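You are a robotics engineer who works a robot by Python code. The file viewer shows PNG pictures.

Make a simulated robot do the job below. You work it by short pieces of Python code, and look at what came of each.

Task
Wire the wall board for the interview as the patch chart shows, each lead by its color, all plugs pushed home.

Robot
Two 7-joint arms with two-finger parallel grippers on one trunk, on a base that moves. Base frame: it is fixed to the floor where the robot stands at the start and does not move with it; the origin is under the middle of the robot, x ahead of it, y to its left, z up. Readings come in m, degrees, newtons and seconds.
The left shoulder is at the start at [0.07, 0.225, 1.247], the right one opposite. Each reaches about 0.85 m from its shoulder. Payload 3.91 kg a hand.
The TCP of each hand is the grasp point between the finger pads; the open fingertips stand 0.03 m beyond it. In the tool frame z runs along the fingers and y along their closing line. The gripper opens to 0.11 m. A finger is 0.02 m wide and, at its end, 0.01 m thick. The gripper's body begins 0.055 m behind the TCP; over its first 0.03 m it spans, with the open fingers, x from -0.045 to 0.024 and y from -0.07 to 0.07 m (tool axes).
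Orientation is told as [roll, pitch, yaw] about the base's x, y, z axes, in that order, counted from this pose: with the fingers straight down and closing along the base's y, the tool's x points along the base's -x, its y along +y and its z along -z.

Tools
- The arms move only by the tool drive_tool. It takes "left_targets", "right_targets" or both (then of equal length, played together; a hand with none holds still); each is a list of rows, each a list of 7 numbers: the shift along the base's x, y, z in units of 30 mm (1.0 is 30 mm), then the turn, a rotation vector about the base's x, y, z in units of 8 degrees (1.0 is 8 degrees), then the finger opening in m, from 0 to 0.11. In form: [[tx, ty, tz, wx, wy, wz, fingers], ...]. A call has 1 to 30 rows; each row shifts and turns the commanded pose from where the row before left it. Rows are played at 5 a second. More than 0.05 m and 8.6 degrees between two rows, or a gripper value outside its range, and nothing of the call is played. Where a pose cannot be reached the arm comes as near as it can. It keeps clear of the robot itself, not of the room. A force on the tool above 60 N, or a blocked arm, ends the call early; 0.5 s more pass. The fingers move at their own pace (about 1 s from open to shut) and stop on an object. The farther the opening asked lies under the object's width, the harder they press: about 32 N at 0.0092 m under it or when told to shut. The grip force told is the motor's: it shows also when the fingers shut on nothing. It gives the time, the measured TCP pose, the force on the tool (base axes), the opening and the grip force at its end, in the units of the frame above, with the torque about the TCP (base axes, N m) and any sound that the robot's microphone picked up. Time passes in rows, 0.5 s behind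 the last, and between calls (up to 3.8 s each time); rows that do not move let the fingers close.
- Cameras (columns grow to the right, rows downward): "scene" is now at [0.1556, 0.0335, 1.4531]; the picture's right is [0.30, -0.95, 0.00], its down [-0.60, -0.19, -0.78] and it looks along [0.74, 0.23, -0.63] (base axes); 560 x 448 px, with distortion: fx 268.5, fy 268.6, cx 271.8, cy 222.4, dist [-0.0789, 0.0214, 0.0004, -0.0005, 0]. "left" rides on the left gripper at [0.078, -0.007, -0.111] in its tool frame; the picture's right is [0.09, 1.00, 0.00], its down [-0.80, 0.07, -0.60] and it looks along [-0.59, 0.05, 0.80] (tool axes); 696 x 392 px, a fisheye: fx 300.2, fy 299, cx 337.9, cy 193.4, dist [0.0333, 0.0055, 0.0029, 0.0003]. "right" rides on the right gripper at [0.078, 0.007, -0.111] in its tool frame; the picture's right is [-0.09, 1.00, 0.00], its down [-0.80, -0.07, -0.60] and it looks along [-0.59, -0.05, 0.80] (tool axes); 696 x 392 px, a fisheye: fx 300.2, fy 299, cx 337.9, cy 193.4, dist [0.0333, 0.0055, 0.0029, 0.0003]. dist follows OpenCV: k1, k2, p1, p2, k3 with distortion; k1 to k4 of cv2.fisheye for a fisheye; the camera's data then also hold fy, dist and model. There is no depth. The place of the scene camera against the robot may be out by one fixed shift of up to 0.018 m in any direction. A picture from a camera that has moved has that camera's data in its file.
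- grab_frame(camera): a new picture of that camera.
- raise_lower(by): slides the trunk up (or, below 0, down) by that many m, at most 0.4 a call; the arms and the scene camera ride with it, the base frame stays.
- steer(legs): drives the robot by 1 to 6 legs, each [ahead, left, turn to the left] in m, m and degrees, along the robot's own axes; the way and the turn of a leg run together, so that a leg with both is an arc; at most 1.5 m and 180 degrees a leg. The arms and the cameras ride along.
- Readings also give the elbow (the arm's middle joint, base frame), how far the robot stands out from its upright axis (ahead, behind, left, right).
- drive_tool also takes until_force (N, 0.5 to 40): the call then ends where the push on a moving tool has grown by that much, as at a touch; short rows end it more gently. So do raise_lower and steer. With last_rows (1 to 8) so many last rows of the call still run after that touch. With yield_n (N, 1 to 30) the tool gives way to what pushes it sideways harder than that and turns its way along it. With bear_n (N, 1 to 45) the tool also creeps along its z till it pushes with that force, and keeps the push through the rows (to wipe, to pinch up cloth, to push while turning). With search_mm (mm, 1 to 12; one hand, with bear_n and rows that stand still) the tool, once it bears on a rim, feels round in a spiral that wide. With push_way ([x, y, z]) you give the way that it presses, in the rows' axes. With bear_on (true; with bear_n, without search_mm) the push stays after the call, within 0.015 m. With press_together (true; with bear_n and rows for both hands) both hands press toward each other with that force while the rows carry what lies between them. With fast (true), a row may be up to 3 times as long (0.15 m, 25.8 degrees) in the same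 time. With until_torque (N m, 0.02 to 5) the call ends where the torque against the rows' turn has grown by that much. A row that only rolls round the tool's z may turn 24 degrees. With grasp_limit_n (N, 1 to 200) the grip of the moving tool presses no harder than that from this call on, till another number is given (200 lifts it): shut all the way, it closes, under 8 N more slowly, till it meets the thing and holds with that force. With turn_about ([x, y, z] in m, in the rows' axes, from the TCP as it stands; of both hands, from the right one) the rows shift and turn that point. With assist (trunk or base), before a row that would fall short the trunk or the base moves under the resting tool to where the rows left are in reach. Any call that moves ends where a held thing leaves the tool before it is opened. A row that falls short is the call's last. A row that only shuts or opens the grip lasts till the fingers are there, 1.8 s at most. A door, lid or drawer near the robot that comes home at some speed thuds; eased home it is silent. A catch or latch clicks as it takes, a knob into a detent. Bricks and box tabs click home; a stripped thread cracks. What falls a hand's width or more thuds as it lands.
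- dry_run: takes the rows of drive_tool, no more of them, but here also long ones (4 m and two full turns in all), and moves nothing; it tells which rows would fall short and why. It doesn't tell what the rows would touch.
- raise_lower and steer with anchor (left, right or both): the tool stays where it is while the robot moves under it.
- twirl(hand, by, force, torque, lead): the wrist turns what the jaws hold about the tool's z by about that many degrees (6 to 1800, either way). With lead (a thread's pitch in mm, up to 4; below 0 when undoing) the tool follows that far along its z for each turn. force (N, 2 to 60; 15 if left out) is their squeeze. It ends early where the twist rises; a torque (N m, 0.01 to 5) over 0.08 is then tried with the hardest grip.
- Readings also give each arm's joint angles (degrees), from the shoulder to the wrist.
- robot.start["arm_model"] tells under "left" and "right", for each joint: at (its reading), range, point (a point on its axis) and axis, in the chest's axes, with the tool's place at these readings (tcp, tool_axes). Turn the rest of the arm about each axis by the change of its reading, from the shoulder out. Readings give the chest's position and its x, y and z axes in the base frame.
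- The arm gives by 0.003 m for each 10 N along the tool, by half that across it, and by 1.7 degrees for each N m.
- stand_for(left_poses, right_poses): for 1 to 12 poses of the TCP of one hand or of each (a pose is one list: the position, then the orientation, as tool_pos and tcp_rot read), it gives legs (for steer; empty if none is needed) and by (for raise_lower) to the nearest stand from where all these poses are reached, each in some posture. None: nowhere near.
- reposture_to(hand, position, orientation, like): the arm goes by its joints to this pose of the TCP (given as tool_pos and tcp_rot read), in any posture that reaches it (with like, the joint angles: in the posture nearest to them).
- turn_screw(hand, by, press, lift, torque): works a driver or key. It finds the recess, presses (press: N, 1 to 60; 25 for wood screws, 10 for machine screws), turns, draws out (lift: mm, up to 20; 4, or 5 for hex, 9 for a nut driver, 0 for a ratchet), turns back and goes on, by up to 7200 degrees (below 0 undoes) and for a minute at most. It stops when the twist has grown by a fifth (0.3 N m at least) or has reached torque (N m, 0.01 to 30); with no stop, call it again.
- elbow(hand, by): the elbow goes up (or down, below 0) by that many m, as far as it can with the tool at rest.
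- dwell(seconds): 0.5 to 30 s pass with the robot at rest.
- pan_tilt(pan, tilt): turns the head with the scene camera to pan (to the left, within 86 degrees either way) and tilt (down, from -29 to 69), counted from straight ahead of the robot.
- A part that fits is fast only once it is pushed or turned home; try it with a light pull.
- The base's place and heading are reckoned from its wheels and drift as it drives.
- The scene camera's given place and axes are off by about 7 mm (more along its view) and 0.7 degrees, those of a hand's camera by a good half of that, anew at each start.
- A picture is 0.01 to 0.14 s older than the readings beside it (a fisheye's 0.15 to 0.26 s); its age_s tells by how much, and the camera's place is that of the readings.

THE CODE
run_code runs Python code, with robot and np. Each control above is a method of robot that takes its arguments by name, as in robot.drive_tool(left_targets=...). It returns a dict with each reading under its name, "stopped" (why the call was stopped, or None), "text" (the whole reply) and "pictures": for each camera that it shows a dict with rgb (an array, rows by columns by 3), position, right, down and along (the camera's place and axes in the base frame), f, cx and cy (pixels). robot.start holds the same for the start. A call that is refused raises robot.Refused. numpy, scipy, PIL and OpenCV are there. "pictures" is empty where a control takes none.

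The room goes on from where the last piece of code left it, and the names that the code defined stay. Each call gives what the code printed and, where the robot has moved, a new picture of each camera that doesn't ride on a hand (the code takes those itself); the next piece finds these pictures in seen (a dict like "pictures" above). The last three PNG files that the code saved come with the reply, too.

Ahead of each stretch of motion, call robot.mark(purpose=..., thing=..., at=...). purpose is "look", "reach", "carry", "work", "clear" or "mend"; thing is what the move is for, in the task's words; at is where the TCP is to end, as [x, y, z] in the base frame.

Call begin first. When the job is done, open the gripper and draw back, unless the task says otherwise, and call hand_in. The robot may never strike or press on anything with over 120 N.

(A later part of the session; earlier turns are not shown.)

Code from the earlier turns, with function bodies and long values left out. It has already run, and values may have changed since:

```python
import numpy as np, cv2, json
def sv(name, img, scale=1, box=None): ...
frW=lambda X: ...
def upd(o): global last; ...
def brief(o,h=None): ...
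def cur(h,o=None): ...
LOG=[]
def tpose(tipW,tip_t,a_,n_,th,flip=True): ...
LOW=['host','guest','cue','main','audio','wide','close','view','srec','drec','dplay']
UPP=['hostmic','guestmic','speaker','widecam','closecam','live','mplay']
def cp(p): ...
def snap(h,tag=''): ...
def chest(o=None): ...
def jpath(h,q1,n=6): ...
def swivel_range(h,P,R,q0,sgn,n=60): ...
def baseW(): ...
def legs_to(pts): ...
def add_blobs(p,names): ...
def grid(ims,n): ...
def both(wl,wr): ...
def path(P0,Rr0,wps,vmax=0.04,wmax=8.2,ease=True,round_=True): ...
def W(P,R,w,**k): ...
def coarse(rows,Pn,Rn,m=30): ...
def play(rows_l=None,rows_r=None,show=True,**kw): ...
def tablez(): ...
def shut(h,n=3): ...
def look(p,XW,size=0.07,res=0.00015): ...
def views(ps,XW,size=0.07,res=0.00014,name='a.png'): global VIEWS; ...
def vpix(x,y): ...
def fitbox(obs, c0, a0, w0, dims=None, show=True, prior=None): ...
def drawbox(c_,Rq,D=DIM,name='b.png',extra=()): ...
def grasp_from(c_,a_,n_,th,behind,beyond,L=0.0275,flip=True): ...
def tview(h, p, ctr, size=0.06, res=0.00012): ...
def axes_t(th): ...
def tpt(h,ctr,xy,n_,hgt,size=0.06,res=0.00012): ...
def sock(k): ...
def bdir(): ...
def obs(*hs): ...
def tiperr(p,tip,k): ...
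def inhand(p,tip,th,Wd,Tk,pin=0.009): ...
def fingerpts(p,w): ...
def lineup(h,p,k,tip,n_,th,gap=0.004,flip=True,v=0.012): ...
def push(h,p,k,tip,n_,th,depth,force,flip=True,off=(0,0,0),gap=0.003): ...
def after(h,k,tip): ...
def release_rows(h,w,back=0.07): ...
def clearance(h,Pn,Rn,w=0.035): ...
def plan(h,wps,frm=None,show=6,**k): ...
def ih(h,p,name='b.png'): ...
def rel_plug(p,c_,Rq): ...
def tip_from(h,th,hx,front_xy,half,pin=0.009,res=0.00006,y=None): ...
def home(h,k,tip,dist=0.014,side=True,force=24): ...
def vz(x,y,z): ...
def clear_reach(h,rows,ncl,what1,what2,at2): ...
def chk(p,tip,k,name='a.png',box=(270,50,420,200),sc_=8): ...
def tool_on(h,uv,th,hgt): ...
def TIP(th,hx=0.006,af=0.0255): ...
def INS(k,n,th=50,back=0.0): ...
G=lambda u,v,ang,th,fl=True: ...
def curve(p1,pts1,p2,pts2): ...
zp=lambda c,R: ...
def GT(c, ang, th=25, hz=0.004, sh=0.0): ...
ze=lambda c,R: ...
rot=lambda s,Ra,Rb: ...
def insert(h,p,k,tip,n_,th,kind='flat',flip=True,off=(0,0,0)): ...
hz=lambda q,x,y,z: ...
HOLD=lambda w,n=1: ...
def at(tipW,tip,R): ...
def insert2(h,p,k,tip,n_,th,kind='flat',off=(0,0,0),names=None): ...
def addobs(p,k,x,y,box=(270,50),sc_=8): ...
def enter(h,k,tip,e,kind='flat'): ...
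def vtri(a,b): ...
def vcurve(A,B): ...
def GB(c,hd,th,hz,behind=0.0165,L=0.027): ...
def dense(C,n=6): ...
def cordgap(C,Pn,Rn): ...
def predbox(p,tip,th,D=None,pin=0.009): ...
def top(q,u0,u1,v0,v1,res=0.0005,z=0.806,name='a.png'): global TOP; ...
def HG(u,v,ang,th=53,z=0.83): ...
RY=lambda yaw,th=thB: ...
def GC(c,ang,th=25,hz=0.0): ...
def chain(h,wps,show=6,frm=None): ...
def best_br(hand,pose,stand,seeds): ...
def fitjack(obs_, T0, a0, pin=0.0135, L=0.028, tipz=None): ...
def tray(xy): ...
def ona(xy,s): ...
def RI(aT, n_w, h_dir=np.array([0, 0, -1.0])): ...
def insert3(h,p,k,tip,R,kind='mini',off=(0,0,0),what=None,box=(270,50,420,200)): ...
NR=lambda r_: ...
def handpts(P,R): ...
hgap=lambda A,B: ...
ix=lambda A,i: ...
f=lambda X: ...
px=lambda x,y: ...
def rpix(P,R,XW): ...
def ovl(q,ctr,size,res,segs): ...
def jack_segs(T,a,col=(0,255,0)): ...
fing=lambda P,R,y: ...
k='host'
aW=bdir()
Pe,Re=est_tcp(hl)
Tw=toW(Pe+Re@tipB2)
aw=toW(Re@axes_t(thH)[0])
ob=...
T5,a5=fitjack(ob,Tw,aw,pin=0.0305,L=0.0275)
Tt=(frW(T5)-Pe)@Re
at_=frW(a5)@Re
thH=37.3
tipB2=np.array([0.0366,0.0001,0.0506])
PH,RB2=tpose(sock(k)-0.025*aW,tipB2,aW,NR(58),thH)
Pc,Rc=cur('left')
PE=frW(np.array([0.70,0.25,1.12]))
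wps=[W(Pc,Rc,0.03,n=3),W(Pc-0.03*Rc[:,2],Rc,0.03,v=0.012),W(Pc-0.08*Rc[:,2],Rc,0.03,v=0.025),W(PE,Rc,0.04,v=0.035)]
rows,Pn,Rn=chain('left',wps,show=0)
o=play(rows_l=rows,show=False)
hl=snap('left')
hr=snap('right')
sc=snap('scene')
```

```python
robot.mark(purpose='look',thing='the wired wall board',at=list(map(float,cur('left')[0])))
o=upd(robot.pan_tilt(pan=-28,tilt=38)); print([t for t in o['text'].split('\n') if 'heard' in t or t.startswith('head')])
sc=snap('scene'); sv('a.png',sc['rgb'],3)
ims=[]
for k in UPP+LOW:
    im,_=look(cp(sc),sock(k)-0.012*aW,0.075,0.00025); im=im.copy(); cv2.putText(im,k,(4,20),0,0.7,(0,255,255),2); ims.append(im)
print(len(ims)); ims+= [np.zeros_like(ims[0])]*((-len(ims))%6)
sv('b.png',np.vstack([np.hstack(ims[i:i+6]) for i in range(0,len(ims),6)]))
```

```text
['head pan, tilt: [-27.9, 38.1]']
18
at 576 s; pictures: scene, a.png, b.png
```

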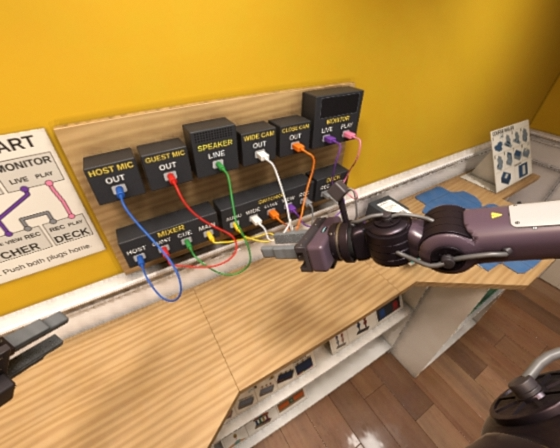

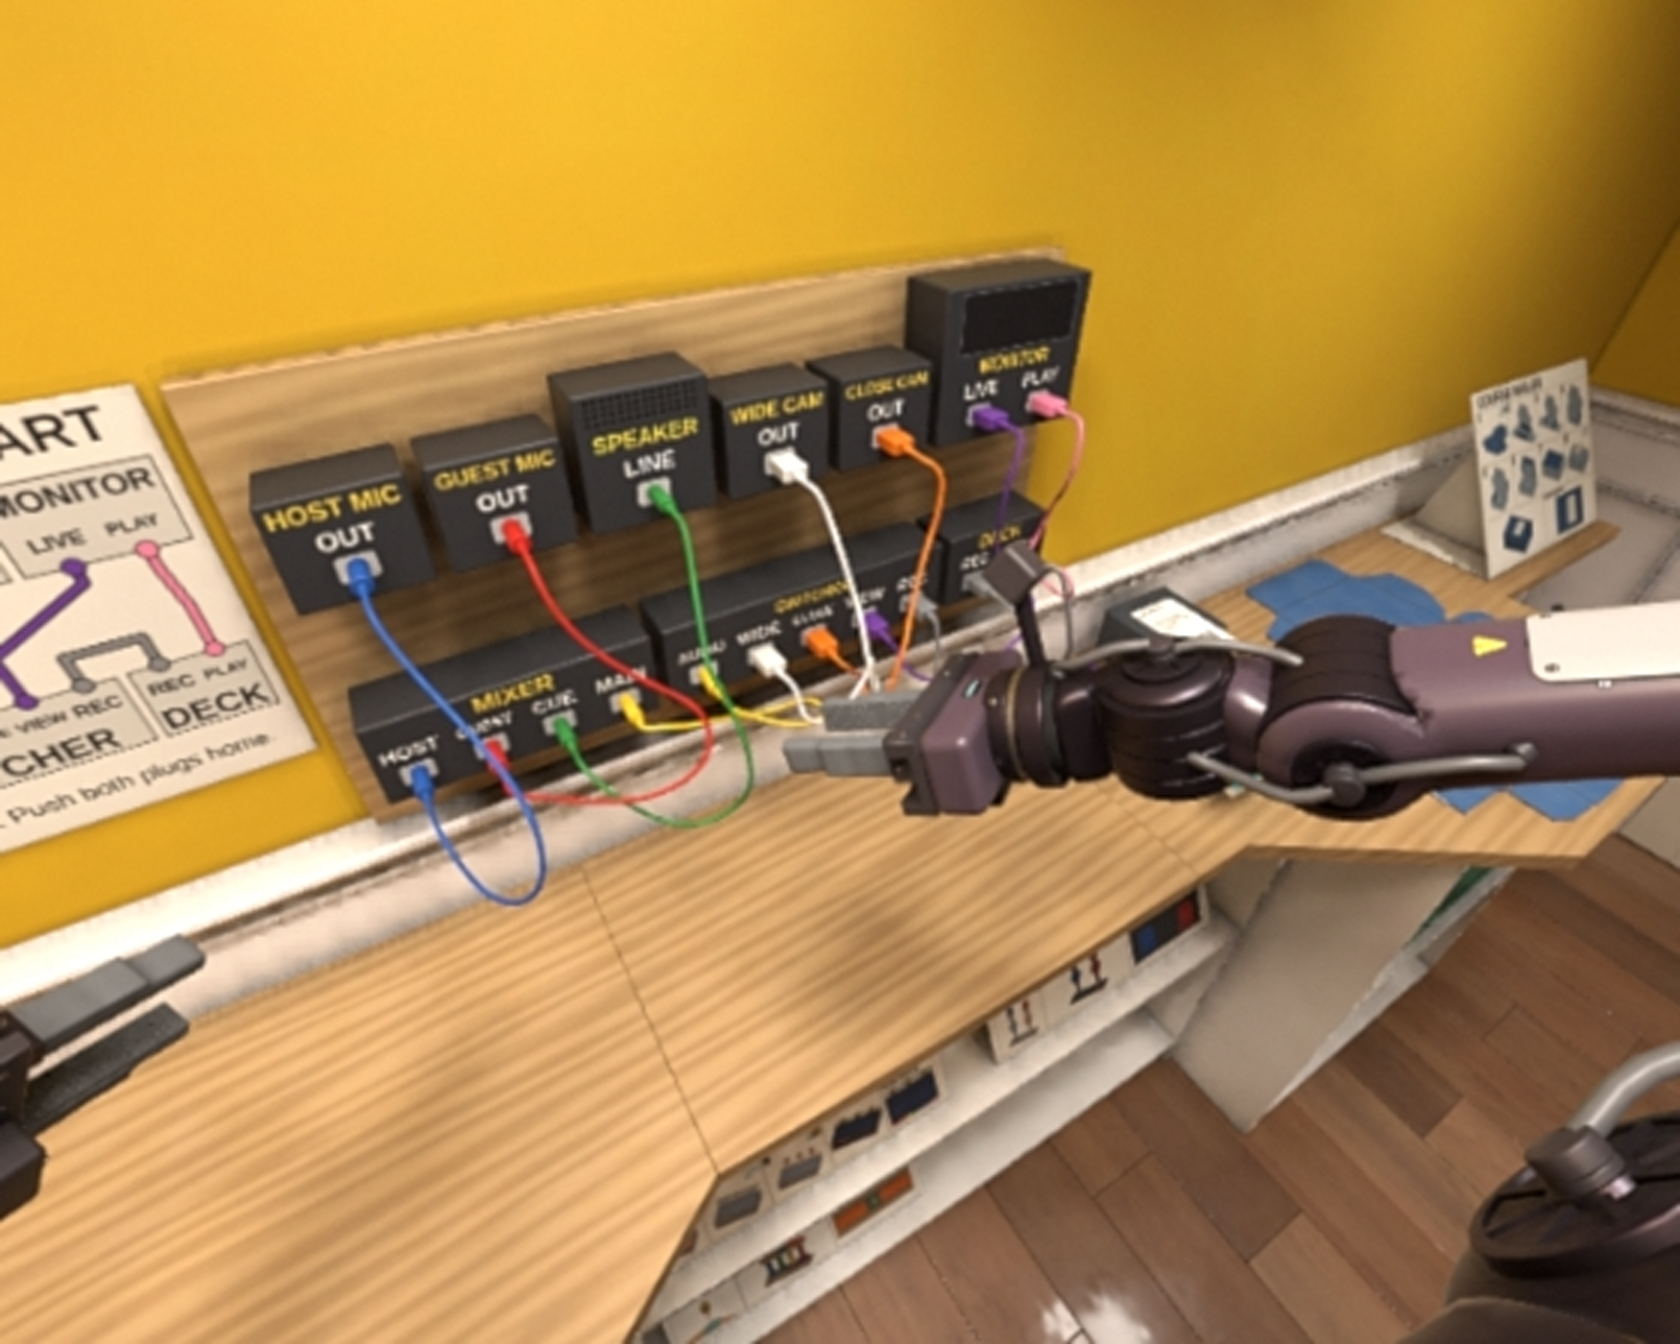

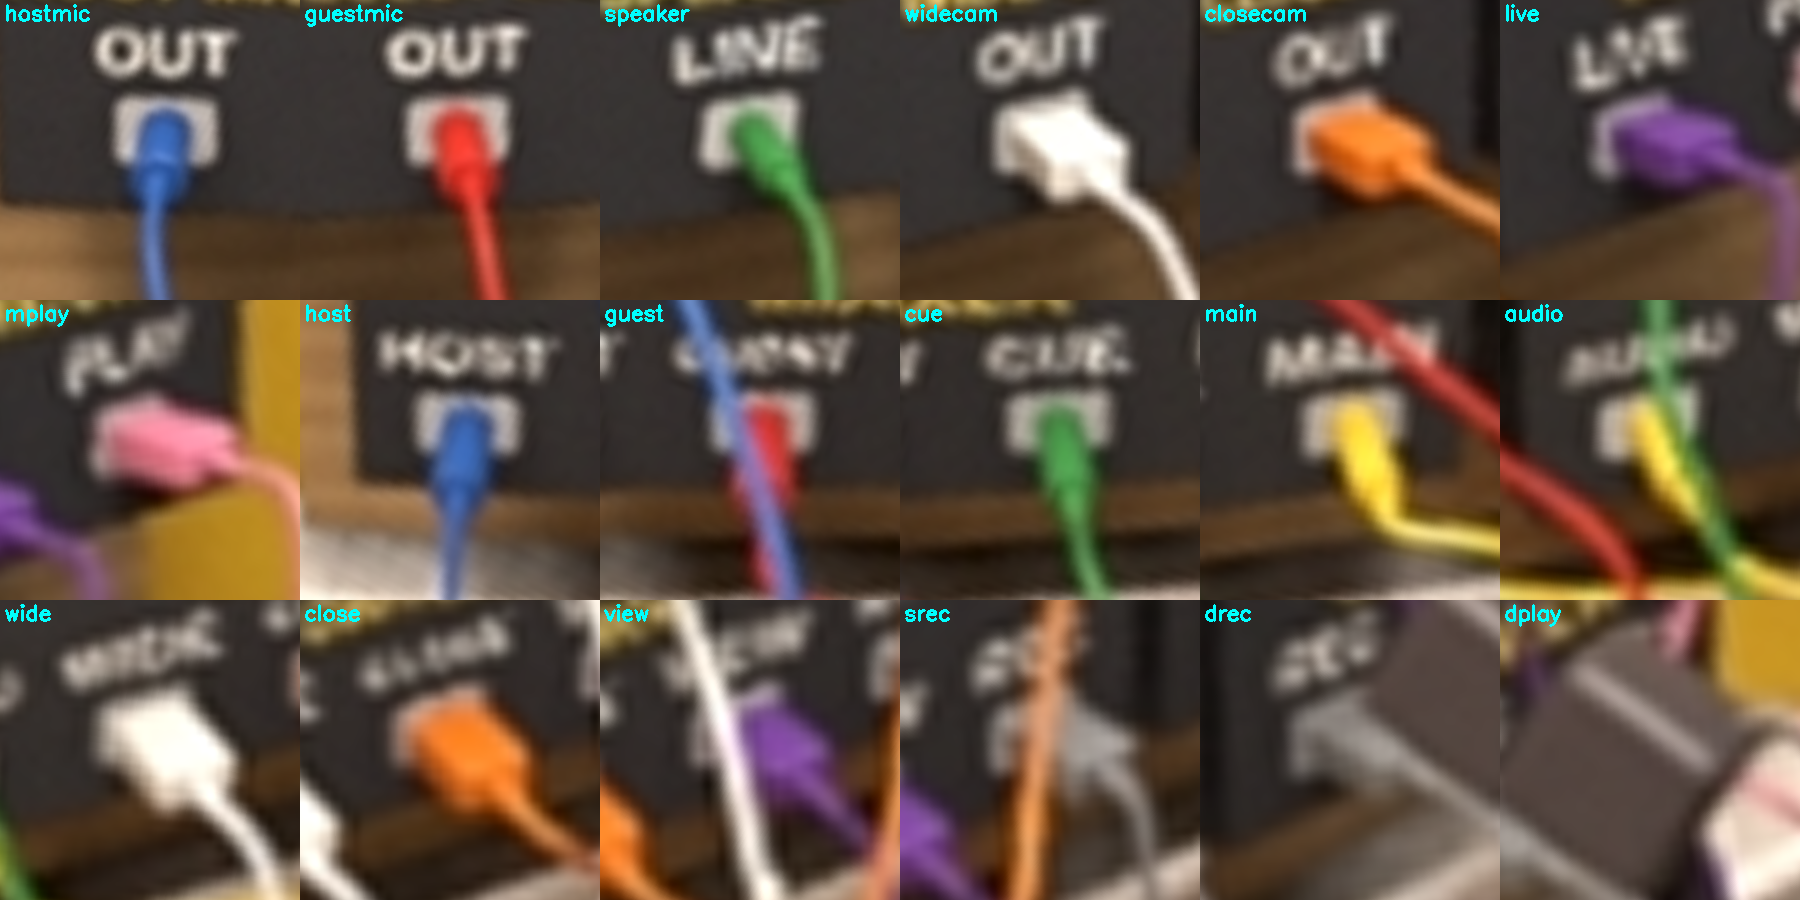

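```python
scs=[p for p in LOG if p['cam']=='scene']; pr=scs[-2]
ims=[]
for p,k in [(pr,'view'),(pr,'srec'),(pr,'drec'),(pr,'dplay'),(hr,'wide'),(hr,'close'),(hr,'view'),(hr,'srec')]:
    im,_=look(cp(p),sock(k)-0.012*aW,0.08,0.0002); im=im.copy(); cv2.putText(im,k,(4,20),0,0.7,(0,255,255),2); ims.append(im)
sv('a.png',np.vstack([np.hstack(ims[:4]),np.hstack(ims[4:])]))
old=[p for p in scs if p['id']==334][0]; sv('b.png',np.hstack([cv2.resize(p['rgb'][100:300,420:560],None,fx=5,fy=5,interpolation=cv2.INTER_CUBIC) for p in (old,pr)]))
```

```text
at 576 s; pictures: a.png, b.png
```

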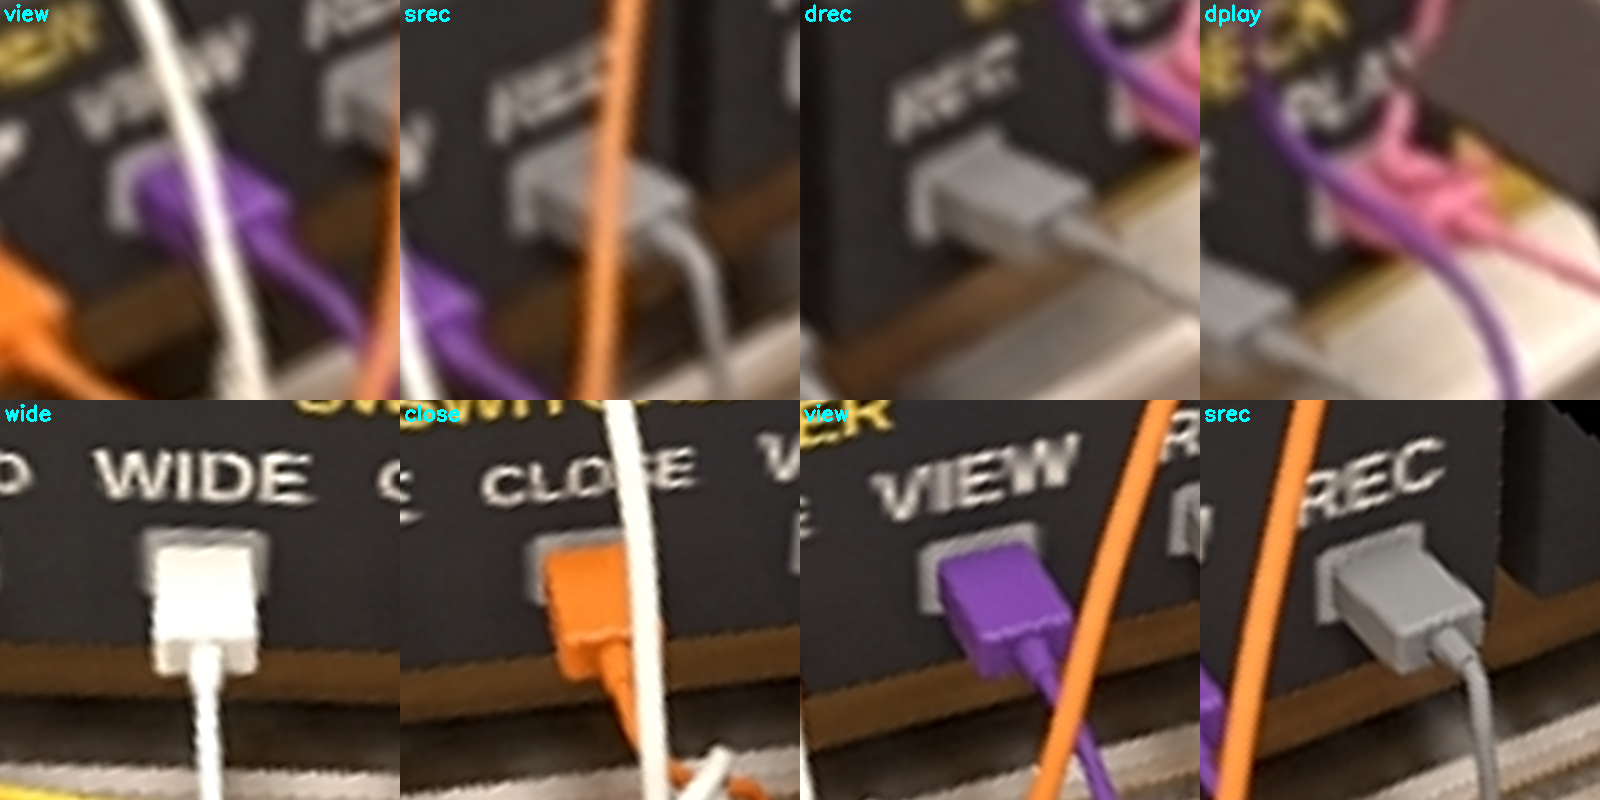

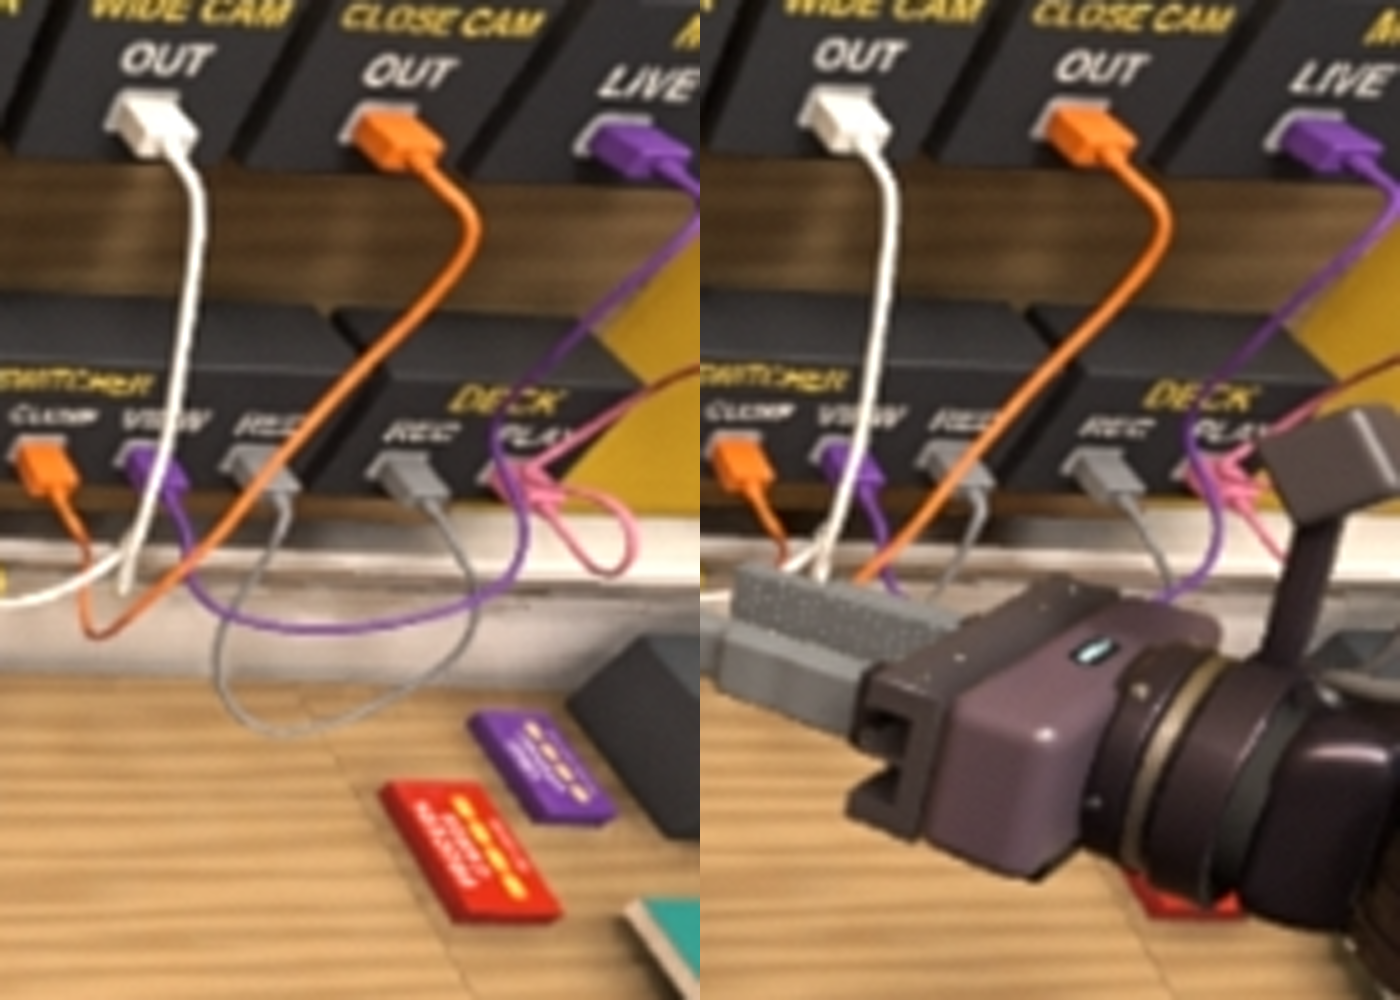

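Request:
hand_in()

```text
Handed in.
```

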